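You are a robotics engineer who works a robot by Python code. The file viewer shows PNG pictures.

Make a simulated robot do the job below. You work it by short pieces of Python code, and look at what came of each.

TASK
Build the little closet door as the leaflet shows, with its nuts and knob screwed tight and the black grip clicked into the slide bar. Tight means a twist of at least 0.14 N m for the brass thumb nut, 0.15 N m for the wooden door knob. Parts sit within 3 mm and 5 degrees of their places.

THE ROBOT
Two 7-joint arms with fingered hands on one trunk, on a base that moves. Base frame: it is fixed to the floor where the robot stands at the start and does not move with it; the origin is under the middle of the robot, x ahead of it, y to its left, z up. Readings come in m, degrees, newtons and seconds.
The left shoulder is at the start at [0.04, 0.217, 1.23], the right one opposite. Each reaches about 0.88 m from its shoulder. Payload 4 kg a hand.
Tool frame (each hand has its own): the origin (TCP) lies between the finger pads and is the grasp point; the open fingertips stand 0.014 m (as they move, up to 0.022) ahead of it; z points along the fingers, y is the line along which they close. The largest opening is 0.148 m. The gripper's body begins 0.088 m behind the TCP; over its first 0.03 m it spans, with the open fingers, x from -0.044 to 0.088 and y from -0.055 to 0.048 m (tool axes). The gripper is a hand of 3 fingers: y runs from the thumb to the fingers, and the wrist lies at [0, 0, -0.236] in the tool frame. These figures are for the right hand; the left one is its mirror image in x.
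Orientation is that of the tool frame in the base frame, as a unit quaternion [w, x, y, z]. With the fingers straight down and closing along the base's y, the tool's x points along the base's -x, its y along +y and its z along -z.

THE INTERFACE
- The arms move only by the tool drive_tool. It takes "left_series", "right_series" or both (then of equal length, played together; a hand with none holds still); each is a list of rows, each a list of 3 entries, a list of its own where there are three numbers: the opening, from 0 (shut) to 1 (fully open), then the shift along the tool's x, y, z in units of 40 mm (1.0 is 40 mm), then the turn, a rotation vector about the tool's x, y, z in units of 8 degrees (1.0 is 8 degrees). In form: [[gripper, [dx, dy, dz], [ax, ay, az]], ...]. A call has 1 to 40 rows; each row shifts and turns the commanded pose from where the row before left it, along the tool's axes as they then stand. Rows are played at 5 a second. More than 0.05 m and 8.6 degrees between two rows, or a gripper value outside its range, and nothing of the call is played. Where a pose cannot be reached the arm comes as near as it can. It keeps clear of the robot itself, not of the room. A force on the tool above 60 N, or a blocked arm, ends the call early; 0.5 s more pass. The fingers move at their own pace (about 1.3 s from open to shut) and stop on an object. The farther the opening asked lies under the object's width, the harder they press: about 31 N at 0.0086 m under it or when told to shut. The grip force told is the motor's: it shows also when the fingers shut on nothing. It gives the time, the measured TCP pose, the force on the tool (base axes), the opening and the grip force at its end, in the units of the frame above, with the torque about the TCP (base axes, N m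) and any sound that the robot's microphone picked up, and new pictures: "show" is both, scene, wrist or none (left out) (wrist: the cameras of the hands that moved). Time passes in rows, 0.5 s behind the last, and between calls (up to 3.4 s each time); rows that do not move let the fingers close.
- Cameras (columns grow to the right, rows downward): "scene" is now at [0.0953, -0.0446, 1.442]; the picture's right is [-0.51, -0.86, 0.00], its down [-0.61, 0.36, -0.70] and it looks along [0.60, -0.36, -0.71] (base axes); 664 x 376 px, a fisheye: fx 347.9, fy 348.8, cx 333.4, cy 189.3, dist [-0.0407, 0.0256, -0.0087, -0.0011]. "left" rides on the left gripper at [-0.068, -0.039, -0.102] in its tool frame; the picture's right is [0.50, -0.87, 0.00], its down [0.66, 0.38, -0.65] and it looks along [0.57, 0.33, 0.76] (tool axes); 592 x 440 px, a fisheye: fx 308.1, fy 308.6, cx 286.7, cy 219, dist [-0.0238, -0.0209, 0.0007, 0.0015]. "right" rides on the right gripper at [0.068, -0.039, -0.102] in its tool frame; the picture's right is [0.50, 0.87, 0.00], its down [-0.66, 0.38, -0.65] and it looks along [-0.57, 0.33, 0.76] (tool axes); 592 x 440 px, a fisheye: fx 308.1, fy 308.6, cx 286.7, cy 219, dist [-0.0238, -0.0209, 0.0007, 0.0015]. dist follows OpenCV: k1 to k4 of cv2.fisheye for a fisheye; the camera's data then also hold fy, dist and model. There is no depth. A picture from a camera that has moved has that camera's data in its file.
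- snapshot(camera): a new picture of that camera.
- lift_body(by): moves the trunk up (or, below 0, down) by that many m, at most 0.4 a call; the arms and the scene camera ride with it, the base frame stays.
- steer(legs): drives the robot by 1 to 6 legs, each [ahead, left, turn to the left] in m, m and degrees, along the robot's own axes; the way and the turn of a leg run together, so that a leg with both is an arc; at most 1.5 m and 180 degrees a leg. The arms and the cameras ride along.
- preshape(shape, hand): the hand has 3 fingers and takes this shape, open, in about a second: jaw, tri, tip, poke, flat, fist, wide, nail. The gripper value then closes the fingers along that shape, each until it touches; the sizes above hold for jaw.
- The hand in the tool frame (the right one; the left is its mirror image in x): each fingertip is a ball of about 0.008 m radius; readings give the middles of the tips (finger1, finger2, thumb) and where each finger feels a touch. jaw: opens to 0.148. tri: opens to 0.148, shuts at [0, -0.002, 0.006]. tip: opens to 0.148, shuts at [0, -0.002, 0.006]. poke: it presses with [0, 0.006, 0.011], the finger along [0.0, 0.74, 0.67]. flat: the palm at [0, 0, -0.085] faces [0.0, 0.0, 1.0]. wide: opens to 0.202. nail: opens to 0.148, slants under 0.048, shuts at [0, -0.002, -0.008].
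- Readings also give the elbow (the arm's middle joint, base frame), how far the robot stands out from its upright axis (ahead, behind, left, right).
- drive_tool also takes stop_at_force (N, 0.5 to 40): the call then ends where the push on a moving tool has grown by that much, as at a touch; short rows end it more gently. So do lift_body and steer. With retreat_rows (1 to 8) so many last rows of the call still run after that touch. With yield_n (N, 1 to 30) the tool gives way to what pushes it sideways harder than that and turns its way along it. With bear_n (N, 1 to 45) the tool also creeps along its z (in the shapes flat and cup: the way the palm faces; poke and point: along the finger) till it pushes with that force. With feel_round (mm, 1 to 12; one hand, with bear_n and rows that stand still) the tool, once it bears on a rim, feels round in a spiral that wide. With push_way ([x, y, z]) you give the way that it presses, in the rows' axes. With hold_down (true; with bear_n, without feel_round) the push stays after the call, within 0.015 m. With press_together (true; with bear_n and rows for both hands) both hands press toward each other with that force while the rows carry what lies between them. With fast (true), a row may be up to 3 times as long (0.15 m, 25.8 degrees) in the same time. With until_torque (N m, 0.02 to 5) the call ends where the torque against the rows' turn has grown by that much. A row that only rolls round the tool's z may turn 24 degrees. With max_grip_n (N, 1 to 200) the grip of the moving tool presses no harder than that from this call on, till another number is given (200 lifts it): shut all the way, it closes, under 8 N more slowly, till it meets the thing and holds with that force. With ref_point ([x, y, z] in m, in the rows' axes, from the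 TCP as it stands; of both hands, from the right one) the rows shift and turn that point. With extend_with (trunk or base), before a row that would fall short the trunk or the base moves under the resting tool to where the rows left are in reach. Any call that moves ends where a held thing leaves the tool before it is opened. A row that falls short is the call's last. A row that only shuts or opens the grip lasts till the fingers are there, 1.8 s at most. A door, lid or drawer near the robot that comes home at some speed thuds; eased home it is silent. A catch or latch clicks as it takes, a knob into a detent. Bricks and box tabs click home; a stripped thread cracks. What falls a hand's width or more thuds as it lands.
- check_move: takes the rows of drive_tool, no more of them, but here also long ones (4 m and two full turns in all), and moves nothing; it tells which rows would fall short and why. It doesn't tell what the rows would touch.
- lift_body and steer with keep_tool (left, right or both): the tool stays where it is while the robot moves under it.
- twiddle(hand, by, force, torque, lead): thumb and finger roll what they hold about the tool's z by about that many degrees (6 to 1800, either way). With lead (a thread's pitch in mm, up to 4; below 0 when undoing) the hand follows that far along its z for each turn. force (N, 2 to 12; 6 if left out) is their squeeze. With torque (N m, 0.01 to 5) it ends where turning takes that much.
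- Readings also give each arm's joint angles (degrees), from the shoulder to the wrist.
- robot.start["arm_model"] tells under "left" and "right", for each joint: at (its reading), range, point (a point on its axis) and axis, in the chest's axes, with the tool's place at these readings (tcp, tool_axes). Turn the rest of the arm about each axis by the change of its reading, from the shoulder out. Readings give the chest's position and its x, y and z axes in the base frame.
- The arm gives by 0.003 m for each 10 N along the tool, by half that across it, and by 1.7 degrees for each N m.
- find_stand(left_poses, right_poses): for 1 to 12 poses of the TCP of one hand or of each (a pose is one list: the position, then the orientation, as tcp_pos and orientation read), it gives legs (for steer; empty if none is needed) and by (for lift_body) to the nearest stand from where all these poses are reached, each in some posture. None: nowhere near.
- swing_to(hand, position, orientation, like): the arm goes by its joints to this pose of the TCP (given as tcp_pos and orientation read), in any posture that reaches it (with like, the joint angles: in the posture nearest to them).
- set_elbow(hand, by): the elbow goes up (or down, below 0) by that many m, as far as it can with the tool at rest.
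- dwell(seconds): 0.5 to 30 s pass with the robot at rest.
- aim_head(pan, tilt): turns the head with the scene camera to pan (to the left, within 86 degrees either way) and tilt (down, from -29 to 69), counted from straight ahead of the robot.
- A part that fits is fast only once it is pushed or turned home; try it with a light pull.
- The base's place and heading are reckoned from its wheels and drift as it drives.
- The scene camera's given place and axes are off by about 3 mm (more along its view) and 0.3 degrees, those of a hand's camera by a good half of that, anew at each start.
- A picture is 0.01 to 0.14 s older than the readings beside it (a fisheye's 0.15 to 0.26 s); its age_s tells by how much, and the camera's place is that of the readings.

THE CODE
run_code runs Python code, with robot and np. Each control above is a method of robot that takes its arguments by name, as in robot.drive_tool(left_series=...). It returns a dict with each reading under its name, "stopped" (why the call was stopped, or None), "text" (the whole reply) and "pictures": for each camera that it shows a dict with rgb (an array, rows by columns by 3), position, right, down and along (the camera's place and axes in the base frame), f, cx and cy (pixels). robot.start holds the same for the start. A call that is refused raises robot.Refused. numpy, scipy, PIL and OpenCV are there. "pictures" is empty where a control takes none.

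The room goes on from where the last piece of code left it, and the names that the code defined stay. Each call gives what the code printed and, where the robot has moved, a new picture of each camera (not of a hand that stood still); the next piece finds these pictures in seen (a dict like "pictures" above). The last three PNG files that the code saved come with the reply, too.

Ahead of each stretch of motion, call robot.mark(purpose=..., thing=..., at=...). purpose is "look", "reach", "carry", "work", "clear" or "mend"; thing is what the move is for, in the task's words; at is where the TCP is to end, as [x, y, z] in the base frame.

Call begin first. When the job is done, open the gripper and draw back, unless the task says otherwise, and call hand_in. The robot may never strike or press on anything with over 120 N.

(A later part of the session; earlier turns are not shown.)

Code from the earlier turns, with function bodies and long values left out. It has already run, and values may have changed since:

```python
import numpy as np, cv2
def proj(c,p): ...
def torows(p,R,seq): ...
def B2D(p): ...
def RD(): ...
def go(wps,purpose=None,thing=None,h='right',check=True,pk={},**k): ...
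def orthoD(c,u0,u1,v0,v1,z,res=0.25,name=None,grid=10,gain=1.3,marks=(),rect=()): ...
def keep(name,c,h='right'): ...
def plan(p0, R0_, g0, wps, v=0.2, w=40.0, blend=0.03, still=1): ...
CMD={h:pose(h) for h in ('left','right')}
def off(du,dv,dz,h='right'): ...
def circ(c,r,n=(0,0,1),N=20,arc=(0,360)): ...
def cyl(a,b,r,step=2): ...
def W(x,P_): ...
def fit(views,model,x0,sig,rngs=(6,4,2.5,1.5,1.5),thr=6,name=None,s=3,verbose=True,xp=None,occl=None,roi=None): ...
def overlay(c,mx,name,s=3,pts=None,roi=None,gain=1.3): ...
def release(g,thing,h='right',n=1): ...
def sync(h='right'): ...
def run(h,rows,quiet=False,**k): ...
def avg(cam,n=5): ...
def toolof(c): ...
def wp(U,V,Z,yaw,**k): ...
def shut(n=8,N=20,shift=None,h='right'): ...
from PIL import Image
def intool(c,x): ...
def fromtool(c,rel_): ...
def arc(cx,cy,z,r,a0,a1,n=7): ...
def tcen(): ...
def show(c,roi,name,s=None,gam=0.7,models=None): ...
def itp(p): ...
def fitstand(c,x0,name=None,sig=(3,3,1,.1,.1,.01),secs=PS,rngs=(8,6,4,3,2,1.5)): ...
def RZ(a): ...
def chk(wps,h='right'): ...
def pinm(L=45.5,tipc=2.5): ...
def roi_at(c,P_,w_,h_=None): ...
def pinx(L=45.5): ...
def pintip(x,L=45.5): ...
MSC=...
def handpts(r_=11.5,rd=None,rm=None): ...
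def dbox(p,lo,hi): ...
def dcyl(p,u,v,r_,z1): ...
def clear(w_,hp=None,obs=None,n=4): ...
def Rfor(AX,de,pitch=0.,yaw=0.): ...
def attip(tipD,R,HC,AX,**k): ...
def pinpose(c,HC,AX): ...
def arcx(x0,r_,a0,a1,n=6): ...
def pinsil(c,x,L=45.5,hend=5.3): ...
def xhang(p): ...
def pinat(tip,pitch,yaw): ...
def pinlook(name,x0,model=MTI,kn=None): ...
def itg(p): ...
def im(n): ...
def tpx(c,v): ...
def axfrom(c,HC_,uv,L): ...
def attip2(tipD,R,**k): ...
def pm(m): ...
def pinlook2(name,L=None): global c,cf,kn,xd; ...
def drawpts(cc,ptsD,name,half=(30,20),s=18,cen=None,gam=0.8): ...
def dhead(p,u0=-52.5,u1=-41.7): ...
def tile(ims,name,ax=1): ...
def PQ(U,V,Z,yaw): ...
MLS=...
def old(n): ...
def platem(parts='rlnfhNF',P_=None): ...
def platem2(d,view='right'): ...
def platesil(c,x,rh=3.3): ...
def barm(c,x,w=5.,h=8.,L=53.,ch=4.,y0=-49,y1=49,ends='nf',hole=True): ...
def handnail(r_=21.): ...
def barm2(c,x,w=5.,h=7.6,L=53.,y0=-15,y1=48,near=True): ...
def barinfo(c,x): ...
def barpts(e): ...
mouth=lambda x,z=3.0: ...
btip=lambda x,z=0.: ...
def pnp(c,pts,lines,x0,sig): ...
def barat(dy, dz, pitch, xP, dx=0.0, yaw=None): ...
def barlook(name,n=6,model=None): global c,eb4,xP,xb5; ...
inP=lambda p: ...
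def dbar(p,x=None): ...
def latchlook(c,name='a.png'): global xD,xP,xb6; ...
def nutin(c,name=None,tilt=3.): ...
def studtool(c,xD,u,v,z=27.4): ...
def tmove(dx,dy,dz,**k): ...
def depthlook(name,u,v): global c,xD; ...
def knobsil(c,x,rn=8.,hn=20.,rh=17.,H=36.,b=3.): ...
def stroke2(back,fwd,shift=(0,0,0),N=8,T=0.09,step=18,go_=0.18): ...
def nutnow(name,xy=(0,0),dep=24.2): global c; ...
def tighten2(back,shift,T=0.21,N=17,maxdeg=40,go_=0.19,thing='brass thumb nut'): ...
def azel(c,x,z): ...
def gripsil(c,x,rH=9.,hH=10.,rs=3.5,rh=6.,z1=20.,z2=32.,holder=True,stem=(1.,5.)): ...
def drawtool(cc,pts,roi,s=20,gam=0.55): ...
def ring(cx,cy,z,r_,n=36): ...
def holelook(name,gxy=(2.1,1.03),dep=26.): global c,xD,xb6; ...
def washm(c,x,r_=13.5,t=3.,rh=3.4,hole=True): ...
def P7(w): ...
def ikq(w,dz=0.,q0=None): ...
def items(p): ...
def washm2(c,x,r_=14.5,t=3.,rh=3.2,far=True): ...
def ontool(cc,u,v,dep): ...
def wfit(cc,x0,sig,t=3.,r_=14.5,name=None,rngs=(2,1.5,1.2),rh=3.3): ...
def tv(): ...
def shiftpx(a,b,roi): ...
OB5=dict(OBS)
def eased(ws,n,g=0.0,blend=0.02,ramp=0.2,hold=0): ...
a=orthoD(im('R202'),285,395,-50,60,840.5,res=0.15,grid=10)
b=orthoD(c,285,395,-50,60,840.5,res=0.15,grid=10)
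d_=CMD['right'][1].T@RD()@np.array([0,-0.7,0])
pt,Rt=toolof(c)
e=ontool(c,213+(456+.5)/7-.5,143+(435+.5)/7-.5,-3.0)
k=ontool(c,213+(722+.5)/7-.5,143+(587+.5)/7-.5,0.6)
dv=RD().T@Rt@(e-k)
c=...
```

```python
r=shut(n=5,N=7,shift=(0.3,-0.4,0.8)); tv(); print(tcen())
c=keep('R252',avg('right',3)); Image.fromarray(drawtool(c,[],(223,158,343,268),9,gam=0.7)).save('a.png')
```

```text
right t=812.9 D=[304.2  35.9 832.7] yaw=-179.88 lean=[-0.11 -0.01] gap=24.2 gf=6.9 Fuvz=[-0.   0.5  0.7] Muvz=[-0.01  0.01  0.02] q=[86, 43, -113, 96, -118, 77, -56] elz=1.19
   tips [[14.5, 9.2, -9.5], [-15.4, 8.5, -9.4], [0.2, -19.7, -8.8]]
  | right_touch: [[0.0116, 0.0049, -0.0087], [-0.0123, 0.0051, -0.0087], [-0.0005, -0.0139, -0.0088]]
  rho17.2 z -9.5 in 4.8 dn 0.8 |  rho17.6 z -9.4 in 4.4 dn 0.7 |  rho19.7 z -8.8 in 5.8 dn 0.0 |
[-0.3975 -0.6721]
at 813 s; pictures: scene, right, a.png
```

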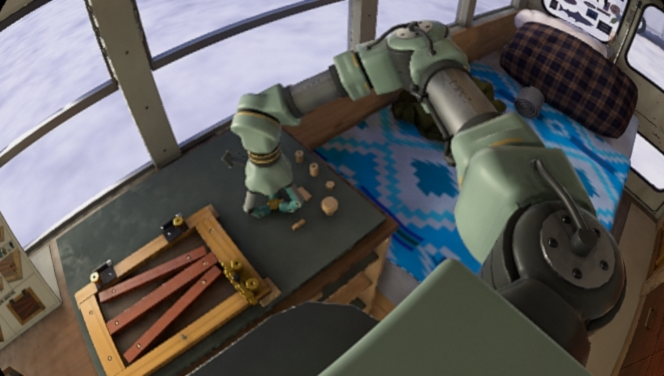

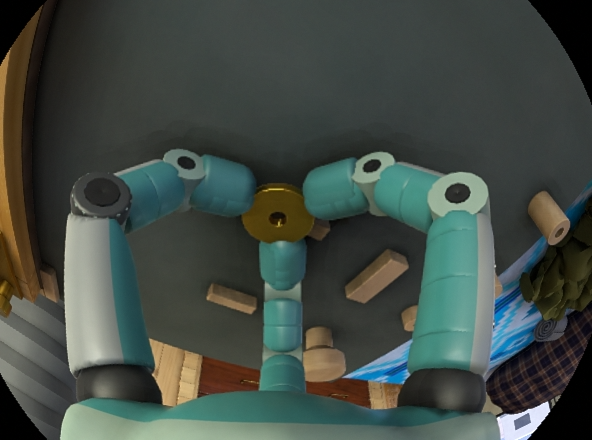

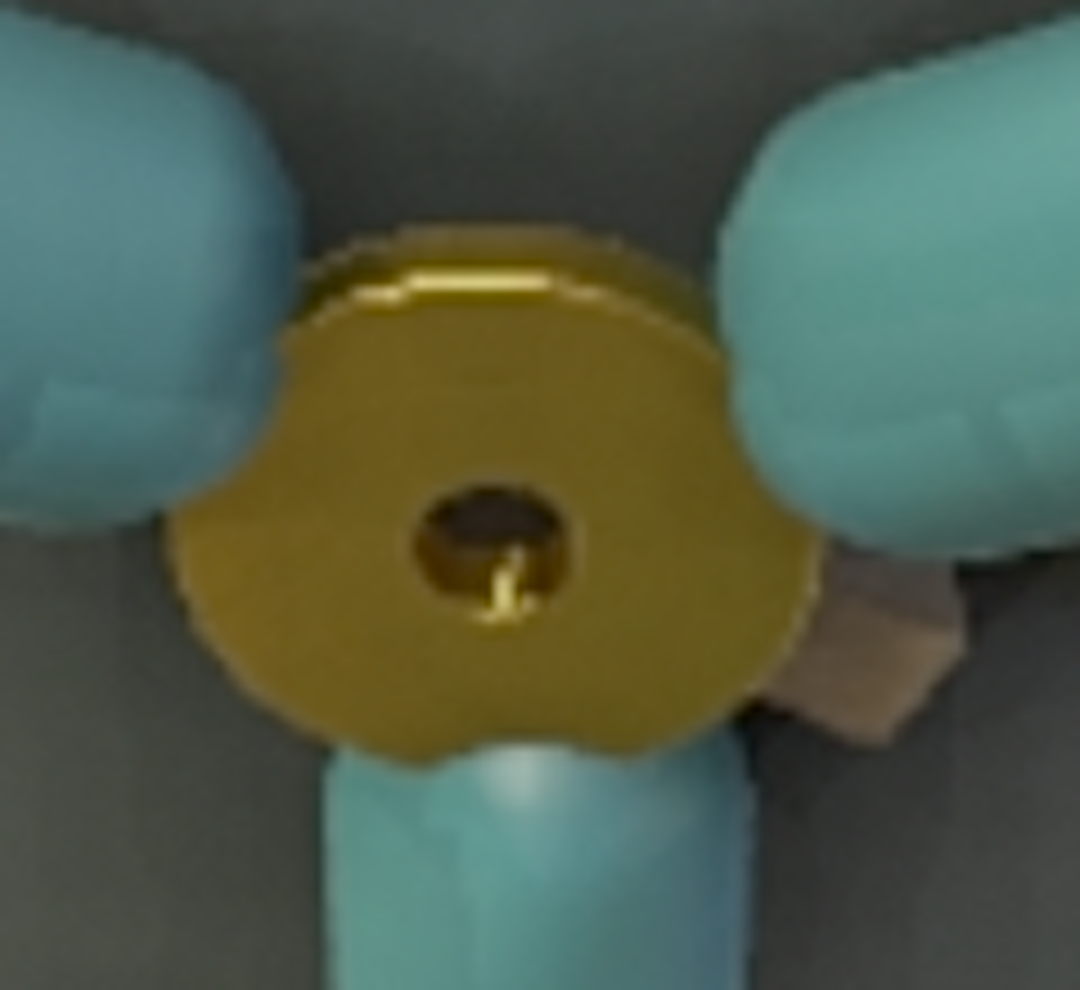

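```python
ws=[wp(304,36,870,180),wp(250,25,892,180),wp(110,-5,892,180),wp(2.5,-104.5,889,180)]
for w in ws: print(clear(w,handnail(19),{k:v for k,v in OB5.items() if k!='mat'},2))
rows=eased(ws,24,blend=0.025,ramp=0.2,hold=2); print(robot.check_move(right_series=rows)['text'][:30])
robot.mark(purpose='carry',thing='brass washer',at=[float(x) for x in ws[-1]['p']])
r=run('right',rows); tv()
c=keep('R253',avg('right',5)); Image.fromarray(c['rgb']).resize((1184,880),Image.BICUBIC).save('c.png'); Image.fromarray(drawtool(c,[],(238,138,323,253),10,gam=0.8)).save('a.png')
```

```text
[('th1/door', 74.2), ('th2/door', 74.8)]
[('th1/door', 51.1), ('th0/door', 52.7)]
[('f21/nf', 23.9), ('f20/nf', 25.8)]
[('th0/stud', 24.4), ('f20/stud', 26.0)]
every row is in reach
right fi
right t=818.9 D=[   1.9 -104.2  889.8] yaw=-179.88 lean=[-0.11 -0.01] gap=24.1 gf=7.2 Fuvz=[-0.8  0.6  0.2] Muvz=[-0.03 -0.04  0.01] q=[87, 5, -105, 111, -126, 92, -10] elz=1.19
   tips [[15.7, 8.4, -8.5], [-16.8, 7.8, -9.0], [0.3, -21.5, -8.3]]
  | right_mean force: [-0.08, -0.09, -0.17]
  | right_touch: [[0.0115, 0.0032, -0.0086], [-0.0123, 0.0039, -0.0093], [0.0005, -0.0152, -0.0094]]
  rho17.8 z -8.5 in 6.2 dn-0.1 |  rho18.5 z -9.0 in 5.7 dn-0.3 |  rho21.5 z -8.3 in 6.3 dn-1.1 |
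at 819 s; pictures: scene, right, c.png, a.png
```

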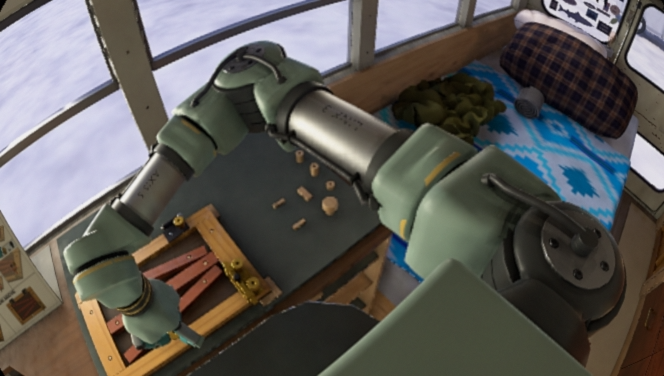

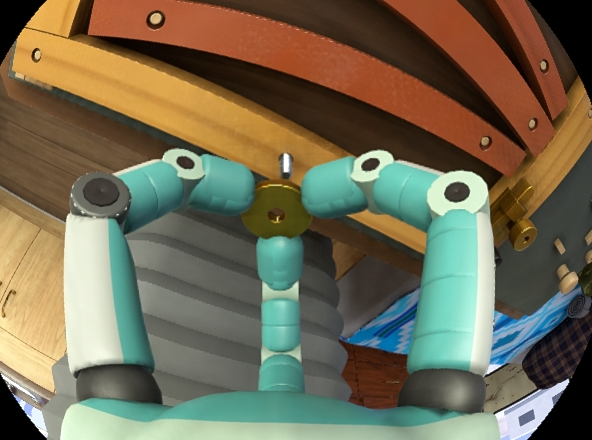

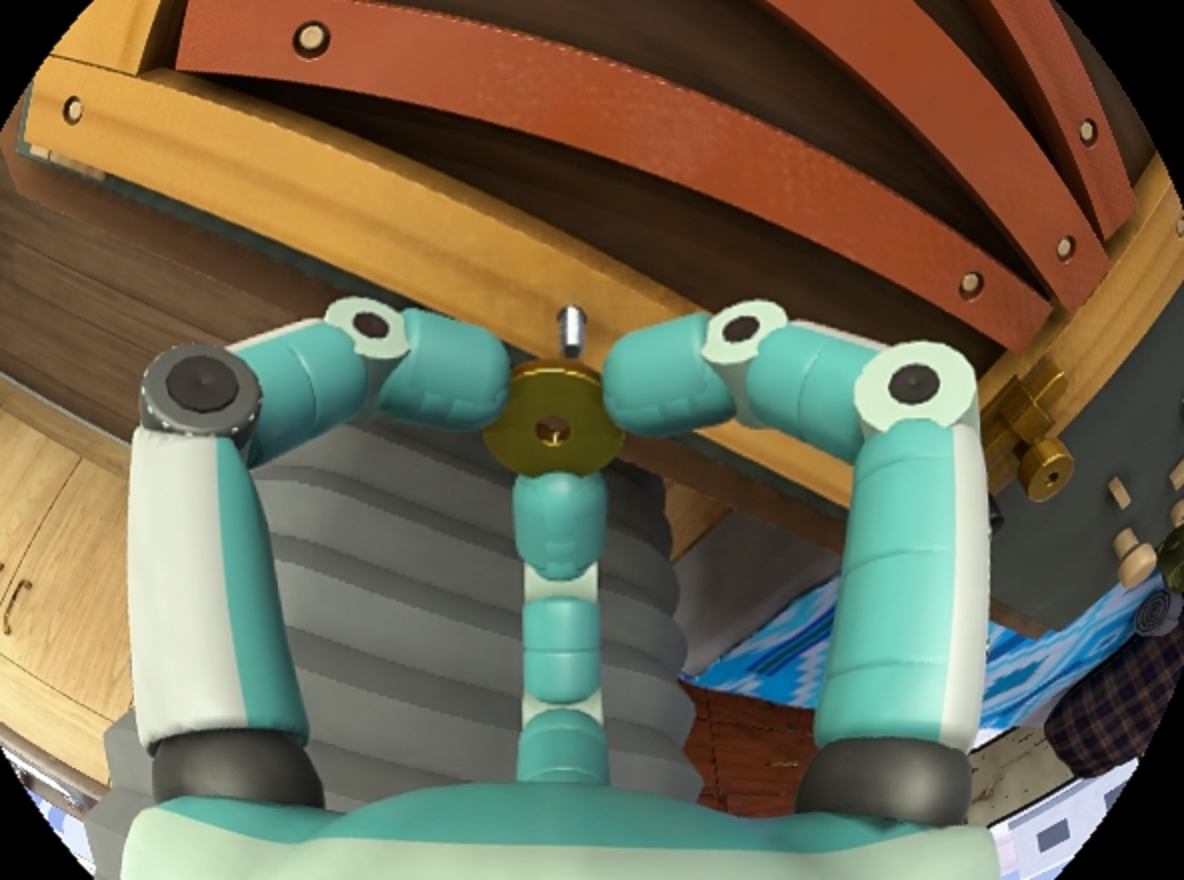

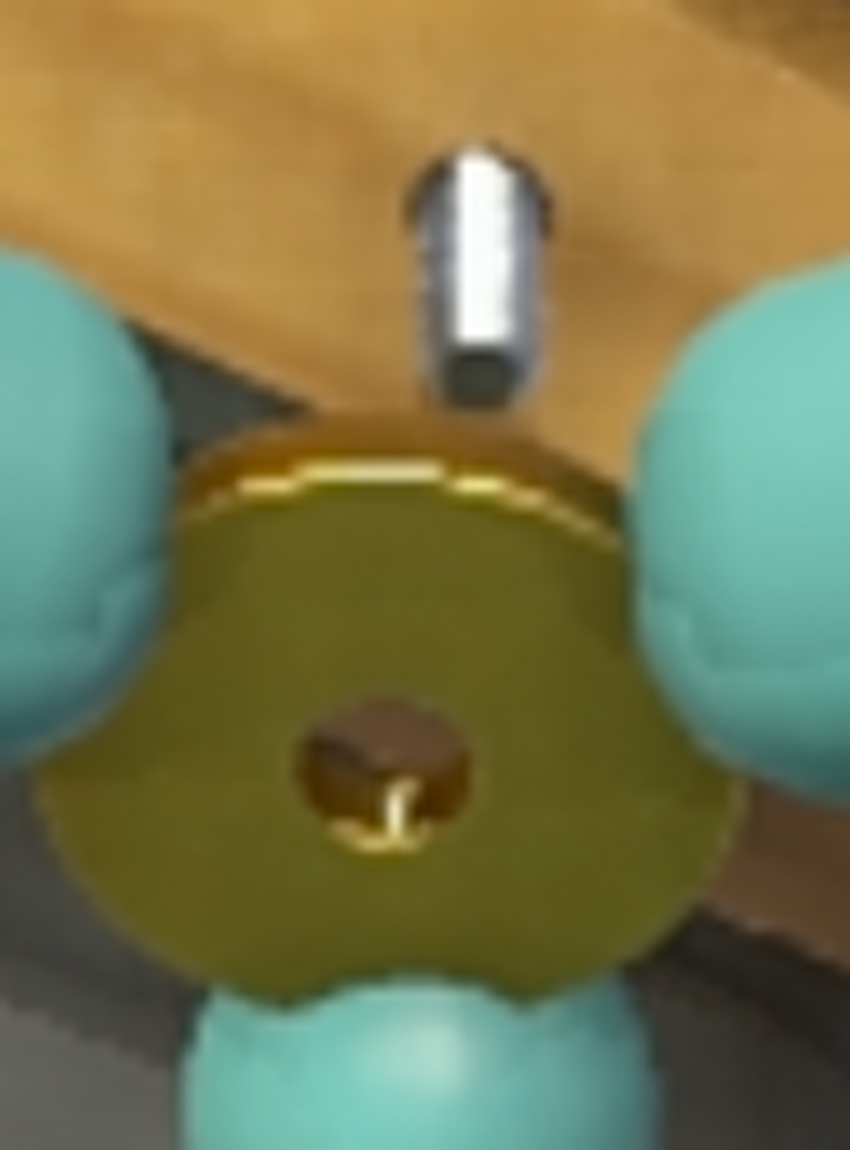

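```python
print([tuple(m[1].round(1)) for m in MSC+MLS if m[0]=='c'])
c=im('R253')
MK=[circ((-88.3,-67.2,14),2.6),circ((88.3,-32.8,14),2.6),circ((110,0,14),2.6),circ((88.3,32.8,14),2.6),circ((-157.5,-105,14),2.6)]
MKs=MK+[cyl((0,-105,17),(0,-105,25),2.9,1),circ((0,-105,27.4),2.0,N=16)]
xD=fit(c,MKs,[1,0,840.2,0,0,0],[3,3,3,.3,.3,.5],rngs=(8,6,4,3,2,1.5),thr=4,name='a.png'); print(studtool(c,xD,0,-105).round(2))
overlay(c,[(MKs,xD)],'b.png',roi=(262,140,310,190))
x2=fit(c,MK,xD,[3,3,3,.3,.3,.5],rngs=(3,2,1.5),thr=4); print(studtool(c,x2,0,-105).round(2))
s_=studtool(c,xD,0,-105); print('tip by ray',ontool(c,238+480.5/10-.5,138+378.5/10-.5,s_[2]).round(2))
for dep in (-11.5,-10.8,-10):
    a=ontool(c,238+36/10-.5,138+790/10-.5,dep); b=ontool(c,238+746/10-.5,138+800/10-.5,dep)
    print(dep,'hole top',ontool(c,238+386/10-.5,138+772/10-.5,dep).round(2),'dia',np.linalg.norm(a-b).round(2))
c2=im('R246'); print('dia on mat',np.linalg.norm(ontool(c2,213+186/6-.5,153+312/6-.5,-3.4)-ontool(c2,213+609/6-.5,153+312/6-.5,-3.4)))
```

```text
[(np.float64(157.5), np.float64(55.0), np.float64(14.0)), (np.float64(110.0), np.float64(0.0), np.float64(14.0)), (np.float64(88.3), np.float64(32.8), np.float64(14.0)), (np.float64(88.3), np.float64(-32.8), np.float64(14.0))]
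fit [ -0.29   1.49 843.48   0.09  -0.43   0.08] sd [0.12 0.12 0.19 0.21 0.12 0.06] n 102 med 0.49
[ 1.38 -2.82 19.6 ]
fit [  0.9    2.24 843.02  -0.07  -0.06  -0.12] sd [0.35 0.16 0.21 0.2  0.18 0.05] n 88 med 0.47
[ 2.21 -1.82 19.76]
tip by ray [ 3.08  0.89 19.6 ]
-11.5 hole top [  3.4  -3.3 -11.5] dia 27.13
-10.8 hole top [  2.87  -3.04 -10.8 ] dia 27.35
-10 hole top [  2.27  -2.73 -10.  ] dia 27.59
dia on mat 28.410953444844033
at 819 s; pictures: a.png, b.png
```

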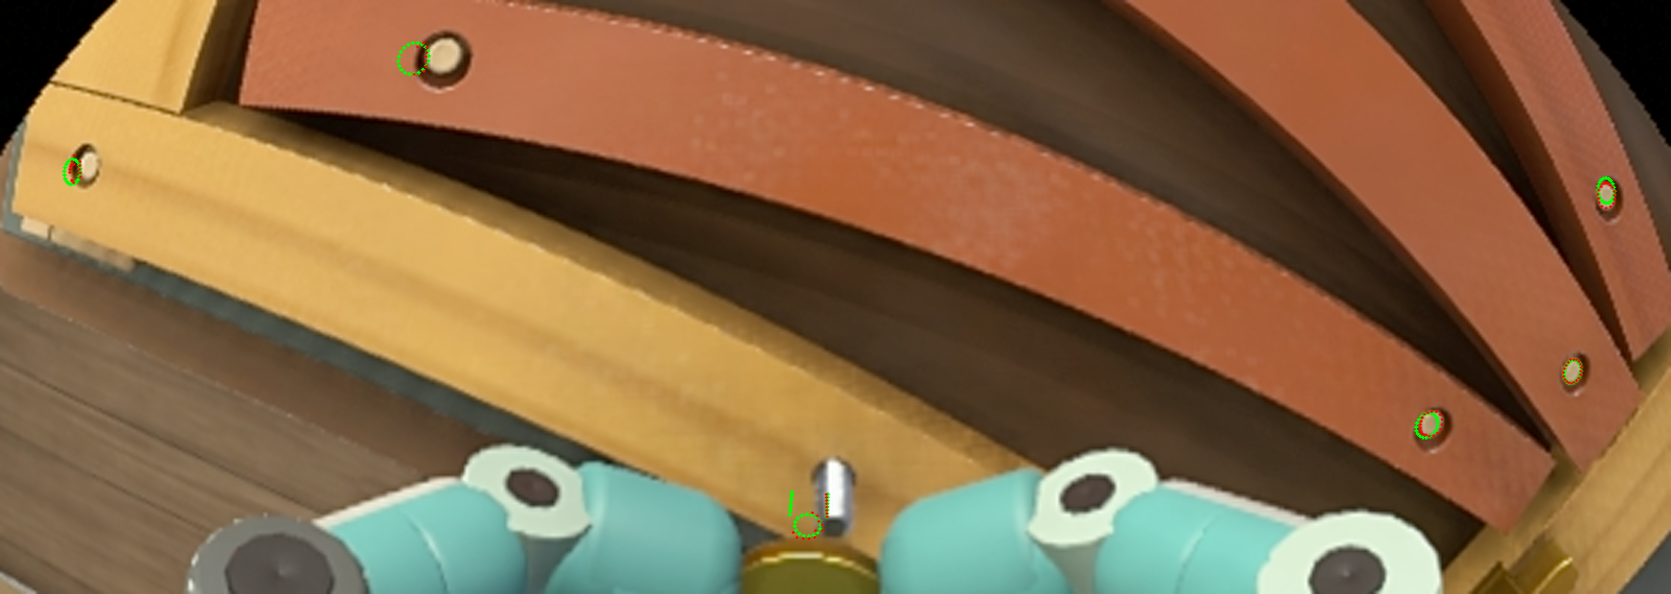

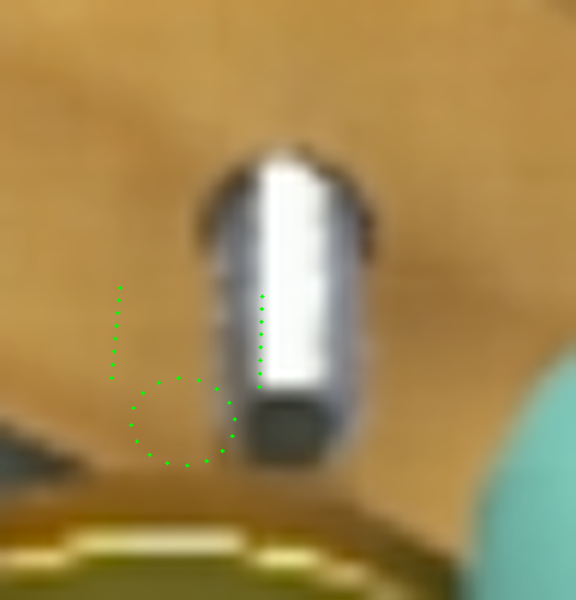

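```python
pp=[((-88.3,-67.2,14),(155.2,18.5)),((-157.5,-105,14),(37.2,54.2)),((88.3,-32.8,14),(485.7,141.2)),((110,0,14),(532.7,122.7)),((88.3,32.8,14),(544.2,64.7)),((0,-105,27.4),(285.55,175.35))]
x1=pnp(c,pp,[],[1,0,840.2,0,0,0],np.array([5,5,4,.5,.5,.8])); print(studtool(c,x1,0,-105).round(2))
x2=pnp(c,pp[:5],[],[1,0,840.2,0,0,0],np.array([5,5,4,.5,.5,.8])); print(studtool(c,x2,0,-105).round(2))
xD=fit(c,MK,x2,[3,3,3,.3,.3,.5],rngs=(2,1.5,1.2),thr=4); print(studtool(c,xD,0,-105).round(2))
overlay(c,[(MKs+[circ((0,-105,14),3.6)],xD)],'b.png',roi=(262,140,310,190))
print(B2D(toolof(c)[0]))
```

```text
[  3.64   2.79 841.06  -0.39  -0.24   0.03] [0.18 0.15 0.31 0.31 0.19 0.07] [-0.2 -0.3 -0.1  0.9  0.3  0.2  0.1  1.  -0.5  0.   0.2 -1.3]
[ 2.91  1.11 21.14]
[  3.54   3.04 841.22   0.14  -0.07   0.03] [0.27 0.19 0.31 0.35 0.23 0.07] [-0.1 -0.6  0.2  0.5  0.1 -0.4  0.   0.7 -0.3 -0.1]
[ 2.9   1.1  21.94]
fit [  3.49   2.75 840.92   0.1    0.11  -0.08] sd [0.16 0.1  0.15 0.18 0.12 0.04] n 100 med 0.21
[ 2.64  0.92 22.17]
[   2.4627 -104.923   890.3138]
at 819 s; pictures: b.png
```

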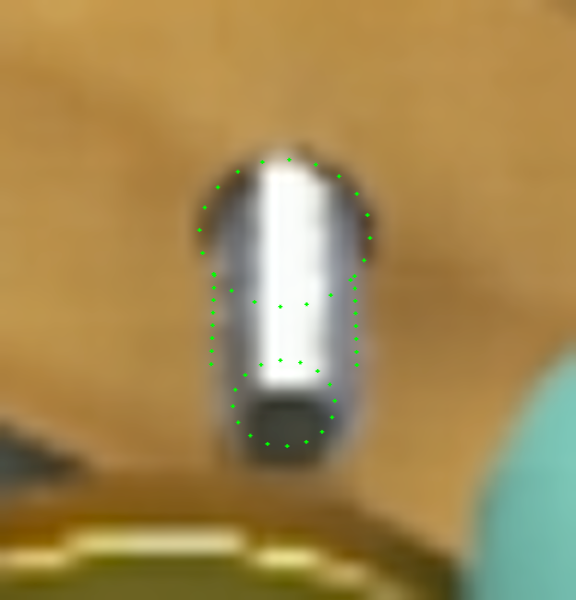

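```python
def wm(cc,x,r_,t=3.6,rh=3.5):
    az,el=azel(cc,x,t)
    return arc(0,0,t-.25,r_-.1,az+92,az+150,5)+arc(0,0,t-.25,r_-.1,az+210,az+268,5)+arc(0,0,t-.1,rh,az-110,az+110,8)+arc(0,0,0.25,r_-.1,az-35,az+35,5)
for nm,xy in (('R252',(1.2,-1.3)),('R253',(2.6,-2.9))):
    cc=im(nm); x0=fromtool(cc,(np.array([xy[0],xy[1],-6.9]),toolof(cc)[1].T@RD()))
    for r_ in (13.8,14.0,14.2):
        m=wm(cc,x0,r_); x=fit(cc,m,x0,[3,3,3,3,3,.01],rngs=(3,2,1.5,1.2),thr=2,verbose=False); e=intool(cc,x); print(nm,r_,e[0].round(2),x[3:5].round(1))
        if r_==14.0: overlay(cc,[(m,x)],'a.png' if nm=='R252' else 'b.png',s=8)
print(tcen(),ontool(im('R252'),277.6,218.4,-10.5))
```

```text
R252 13.8 [ 1.31 -1.57 -8.43] [ 3.  -0.4]
R252 14.0 [ 3.03 -2.35 -9.37] [-1.3 -2. ]
R252 14.2 [ 2.19 -1.94 -8.24] [-1.1 -2.2]
R253 13.8 [ 3.54 -3.21 -8.05] [-0.7 -1.2]
R253 14.0 [ 2.8  -2.86 -7.  ] [-0.4 -1.6]
R253 14.2 [ 2.02 -2.49 -5.91] [-0.1 -1.8]
[-0.5654 -2.075 ] [  1.3049  -1.529  -10.5   ]
at 819 s; pictures: a.png, b.png
```

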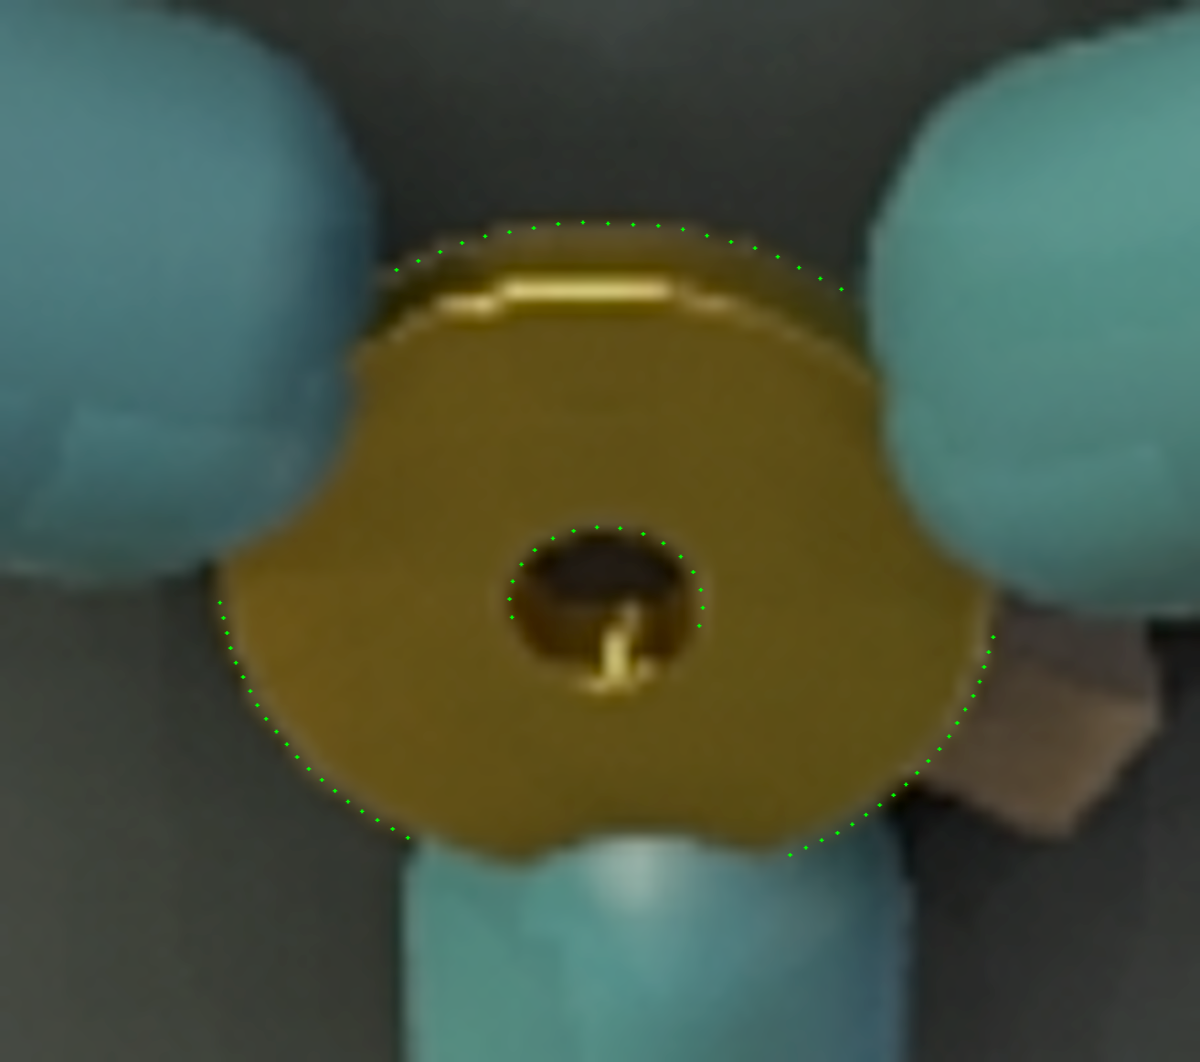

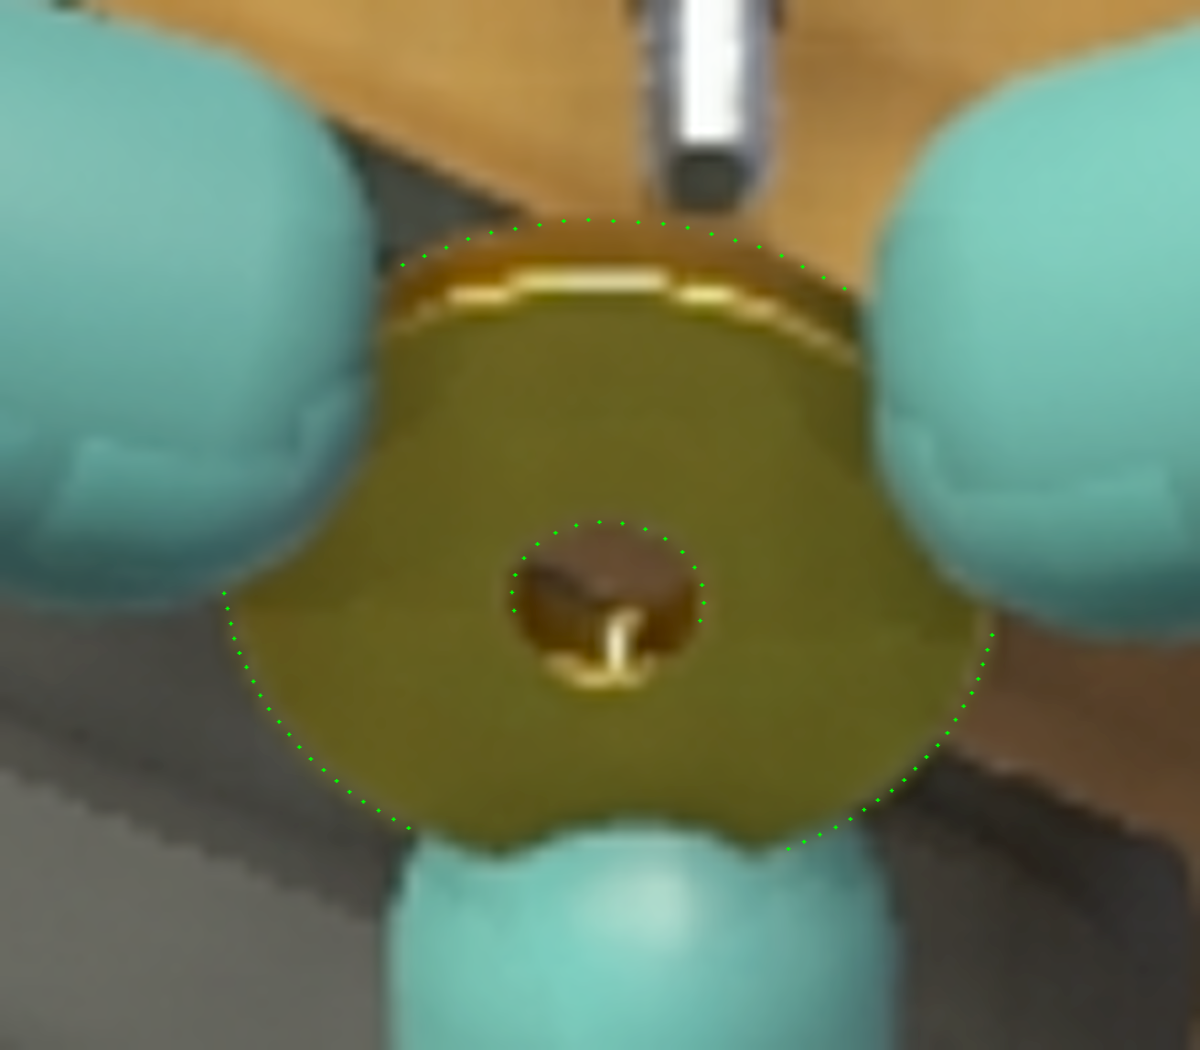

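```python
r=go([tmove(1.1,3.3,9),tmove(1.1,3.3,23)],pk=dict(v=0.03,blend=0.004,still=2)); tv()
def washlook(name):
    global c,xD
    c=keep(name,avg('right',5))
    xD=fit(c,MK[1:4]+MK[4:]+MK[:1],xD,[3,3,3,.2,.2,.3],rngs=(5,4,3,2,1.5,1.2),thr=4); s_=studtool(c,xD,0,-105,29.5); print('stud tip in tool',s_.round(2))
    x0=fromtool(c,(np.array([1.6,-2.3,-5.2]),toolof(c)[1].T@RD())); m=wm(c,x0,14.3); x=fit(c,m,x0,[3,3,1,3,3,.01],rngs=(3,2,1.5,1.2),thr=2,verbose=False); print('washer',intool(c,x)[0].round(2),x[3:5].round(1))
    roi=(252,172,302,240); tile([drawtool(c,[],roi,16,gam=0.8),drawtool(c,ring(s_[0],s_[1],s_[2],1.7,18),roi,16,gam=0.8)],'a.png'); overlay(c,[(MK,xD),(m,x)],'b.png')
washlook('R254')
```

```text
right t=820.4 D=[   5.  -103.4  866.5] yaw=-179.88 lean=[-0.11 -0.01] gap=24.1 gf=6.5 Fuvz=[ 0.4  0.3 -1. ] Muvz=[-0.01 -0.01 -0.01] q=[85, 5, -106, 111, -128, 91, -9] elz=1.18
   tips [[15.7, 8.4, -8.5], [-16.8, 7.8, -9.0], [0.3, -21.5, -8.3]]
  | right_mean force: [-0.01, -0.2, -0.56]
  | right_touch: [[0.0124, 0.0043, -0.009], [-0.0124, 0.0043, -0.0088], [0.0002, -0.0157, -0.0086]]
  rho17.8 z -8.5 in 4.8 dn-0.5 |  rho18.5 z -9.0 in 5.5 dn 0.2 |  rho21.5 z -8.3 in 5.8 dn-0.3 |
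fit [  1.97   2.07 840.81   0.11  -0.03  -0.06] sd [0.15 0.11 0.14 0.16 0.1  0.04] n 87 med 0.28
stud tip in tool [ 2.19 -2.5  -2.48]
washer [ 1.02 -2.14 -4.67] [-0.4  0. ]
at 820 s; pictures: scene, right, a.png, b.png
```

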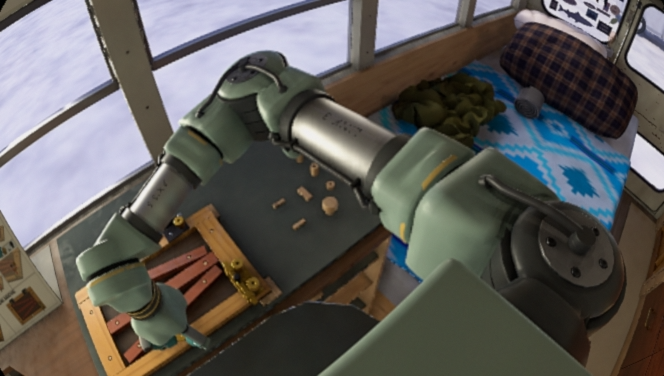

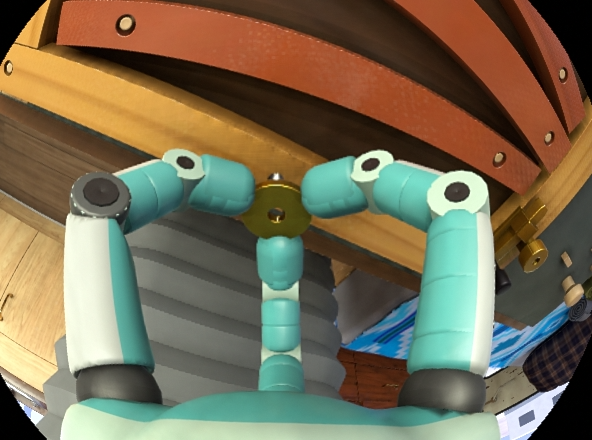

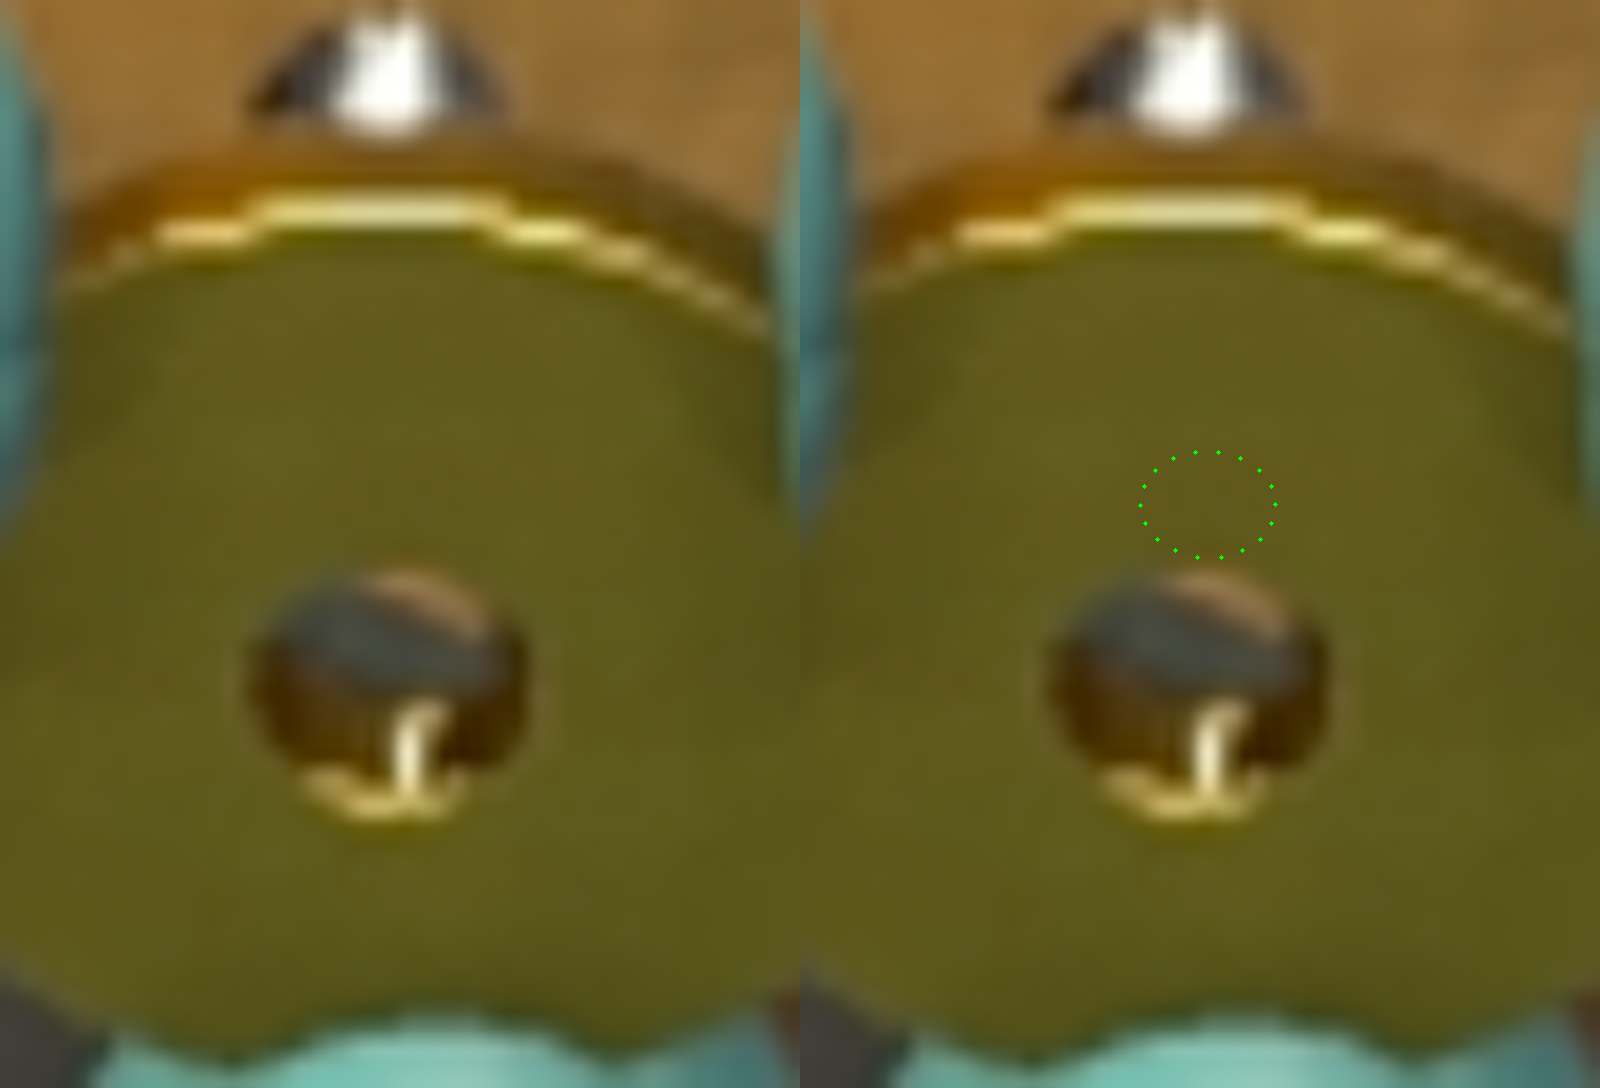

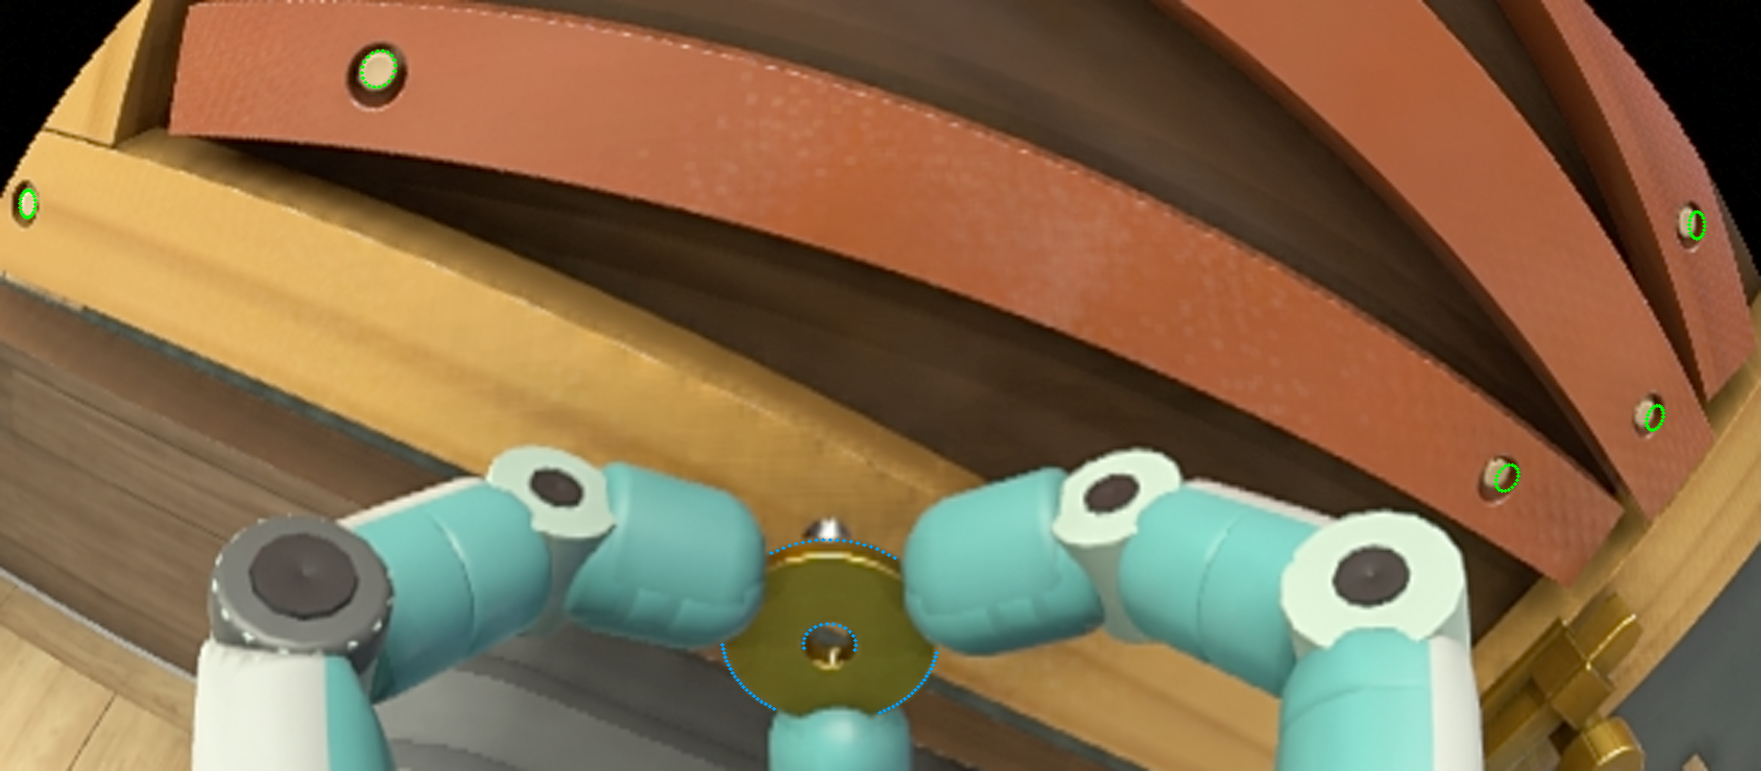

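```python
def blob(cc,u,v,R_=4):
    x0,y0=int(round(u))-R_,int(round(v))-R_; I=cc['rgb'][y0:y0+2*R_+1,x0:x0+2*R_+1].astype(float); g=I[...,2]+I[...,1]; th=(g.max()+np.median(g))/2; w=np.clip(g-th,0,None); Y,X=np.mgrid[:g.shape[0],:g.shape[1]]
    return (x0+(w*X).sum()/w.sum(),y0+(w*Y).sum()/w.sum())
P3=[(-88.3,-67.2,14),(-157.5,-105,14),(88.3,-32.8,14),(110,0,14),(88.3,32.8,14)]
pp=[(p_,blob(c,*(proj(c,W(xD,np.array([p_])))[0]-[(1.5 if p_[0]>0 else 0),0]),R_=7 if p_[0]==-88.3 else 4)) for p_ in P3]; print(np.round([p_[1] for p_ in pp],1))
x1=pnp(c,pp,[],[3,2.5,840.9,0,0,0],np.array([5,5,4,.3,.3,.8])); print(studtool(c,x1,0,-105,29.5).round(2))
xD=fit(c,MK,x1,[3,3,3,.3,.3,.5],rngs=(1.5,1.2),thr=4); print(studtool(c,xD,0,-105,29.5).round(2))
overlay(c,[(MK+[circ((0,-105,14),3.6)],xD)],'b.png',roi=(256,160,300,200))
```

```text
[[125.3  22.3]
 [  8.   65.1]
 [497.6 157.1]
 [547.9 137.2]
 [561.9  73.8]]
[  1.22   1.56 839.09   0.07   0.25  -0.4 ] [0.25 0.16 0.24 0.24 0.17 0.06] [-0.3 -0.8  0.6  0.7  0.4  0.1 -0.3  0.3 -0.2 -0.1]
[ 1.7  -3.72 -0.85]
fit [  1.25   1.44 839.27   0.13   0.26  -0.18] sd [0.17 0.1  0.13 0.16 0.1  0.03] n 100 med 0.22
[ 1.55 -3.28 -0.91]
at 820 s; pictures: b.png
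```

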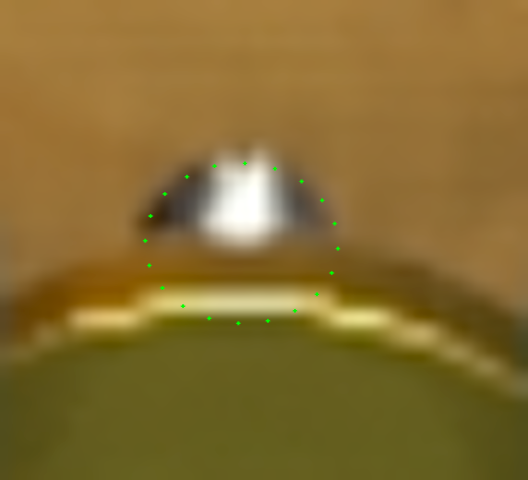

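```python
p0_,R0_=CMD['right']; w1=tmove(0.1,-1.1,1); w2=tmove(0.1,-1.1,14)
s1=plan(p0_,R0_,0.0,[w1],v=0.006,still=1); s2=plan(w1['p'],w1['R'],0.0,[w2],v=0.01,still=0)
r=run('right',torows(p0_,R0_,s1+s2),stop_at_force=2.2); tv()
c=keep('R255',avg('right',3)); Image.fromarray(drawtool(c,[],(228,158,333,258),10,gam=0.8)).save('a.png')
```

```text
right t=823.3 D=[   4.2 -103.3  854. ] yaw=-179.88 lean=[-0.11 -0.01] gap=19.0 gf=5.0 Fuvz=[-0.1 -0.8  2.2] Muvz=[-0.04  0.02  0.  ] q=[84, 5, -108, 109, -129, 90, -10] elz=1.17
   tips [[13.2, 6.9, -9.6], [-13.7, 7.6, -9.0], [0.5, -18.2, -9.1]]
  STOPPED: stopped in row 11 (right hand): the force on the tool changed by as much as was asked; the commanded pose now lies on the row's line, as far along as the tool got
  | right_touch: [[0.0113, 0.0048, -0.004], [-0.0109, 0.008, -0.0043], [0.0013, -0.0149, -0.0025]]
  | stopped in row 11 (right hand): the force on the tool changed by as much as was asked; the commanded pose now lies on the row's line, as far along as the tool got
  rho14.9 z -9.6 in 2.7 dn 5.6 |  rho15.7 z -9.0 in 2.3 dn 4.7 |  rho18.2 z -9.1 in 3.3 dn 6.6 |
at 823 s; pictures: scene, right, a.png
```

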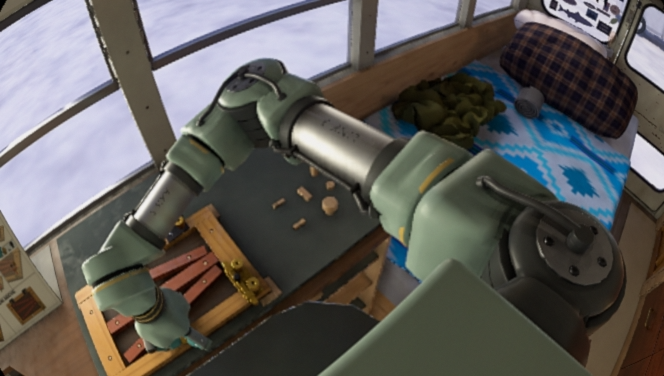

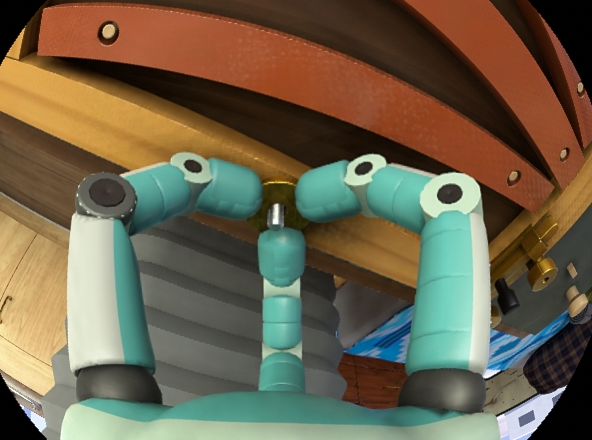

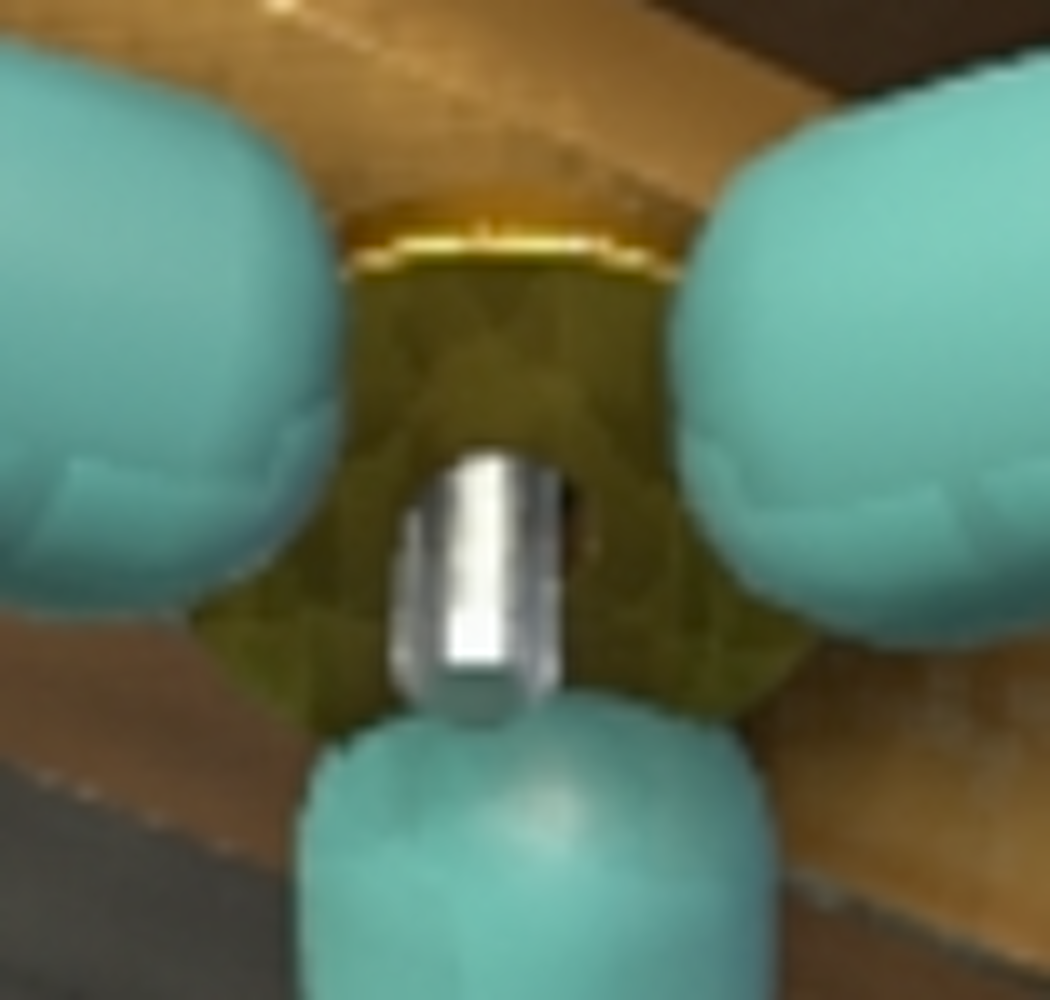

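```python
release(0.25,'brass washer'); sync()
r=go([dict(p=off(0,0,46),R=CMD['right'][1])],pk=dict(v=0.08,still=2))
c=keep('R256',avg('right',4)); Image.fromarray(drawtool(c,[],(238,108,333,198),11,gam=0.8)).save('a.png')
show(im('R202'),(178,225,255,308),'b.png',s=12,gam=0.9); show(im('R252'),(295,318,355,390),'c.png',s=14,gam=0.9)
```

```text
right t=826.3 D=[   3.4 -103.2  899. ] yaw=-179.88 lean=[0. 0.] gap=37.4 gf=0.0 Fuvz=[ 0.6 -0.2 -0.3] Muvz=[ 0.    0.03 -0.01] q=[88, 6, -104, 112, -125, 92, -10] elz=1.20
   tips [[22.6, 12.6, -8.2], [-22.5, 13.6, -7.4], [-0.6, -25.9, -7.6]]
  | right_mean force: [0.09, -0.04, 0.1]
b.png origin 178 225 scale 12
c.png origin 295 318 scale 14
at 826 s; pictures: scene, right, a.png, b.png, c.png
```

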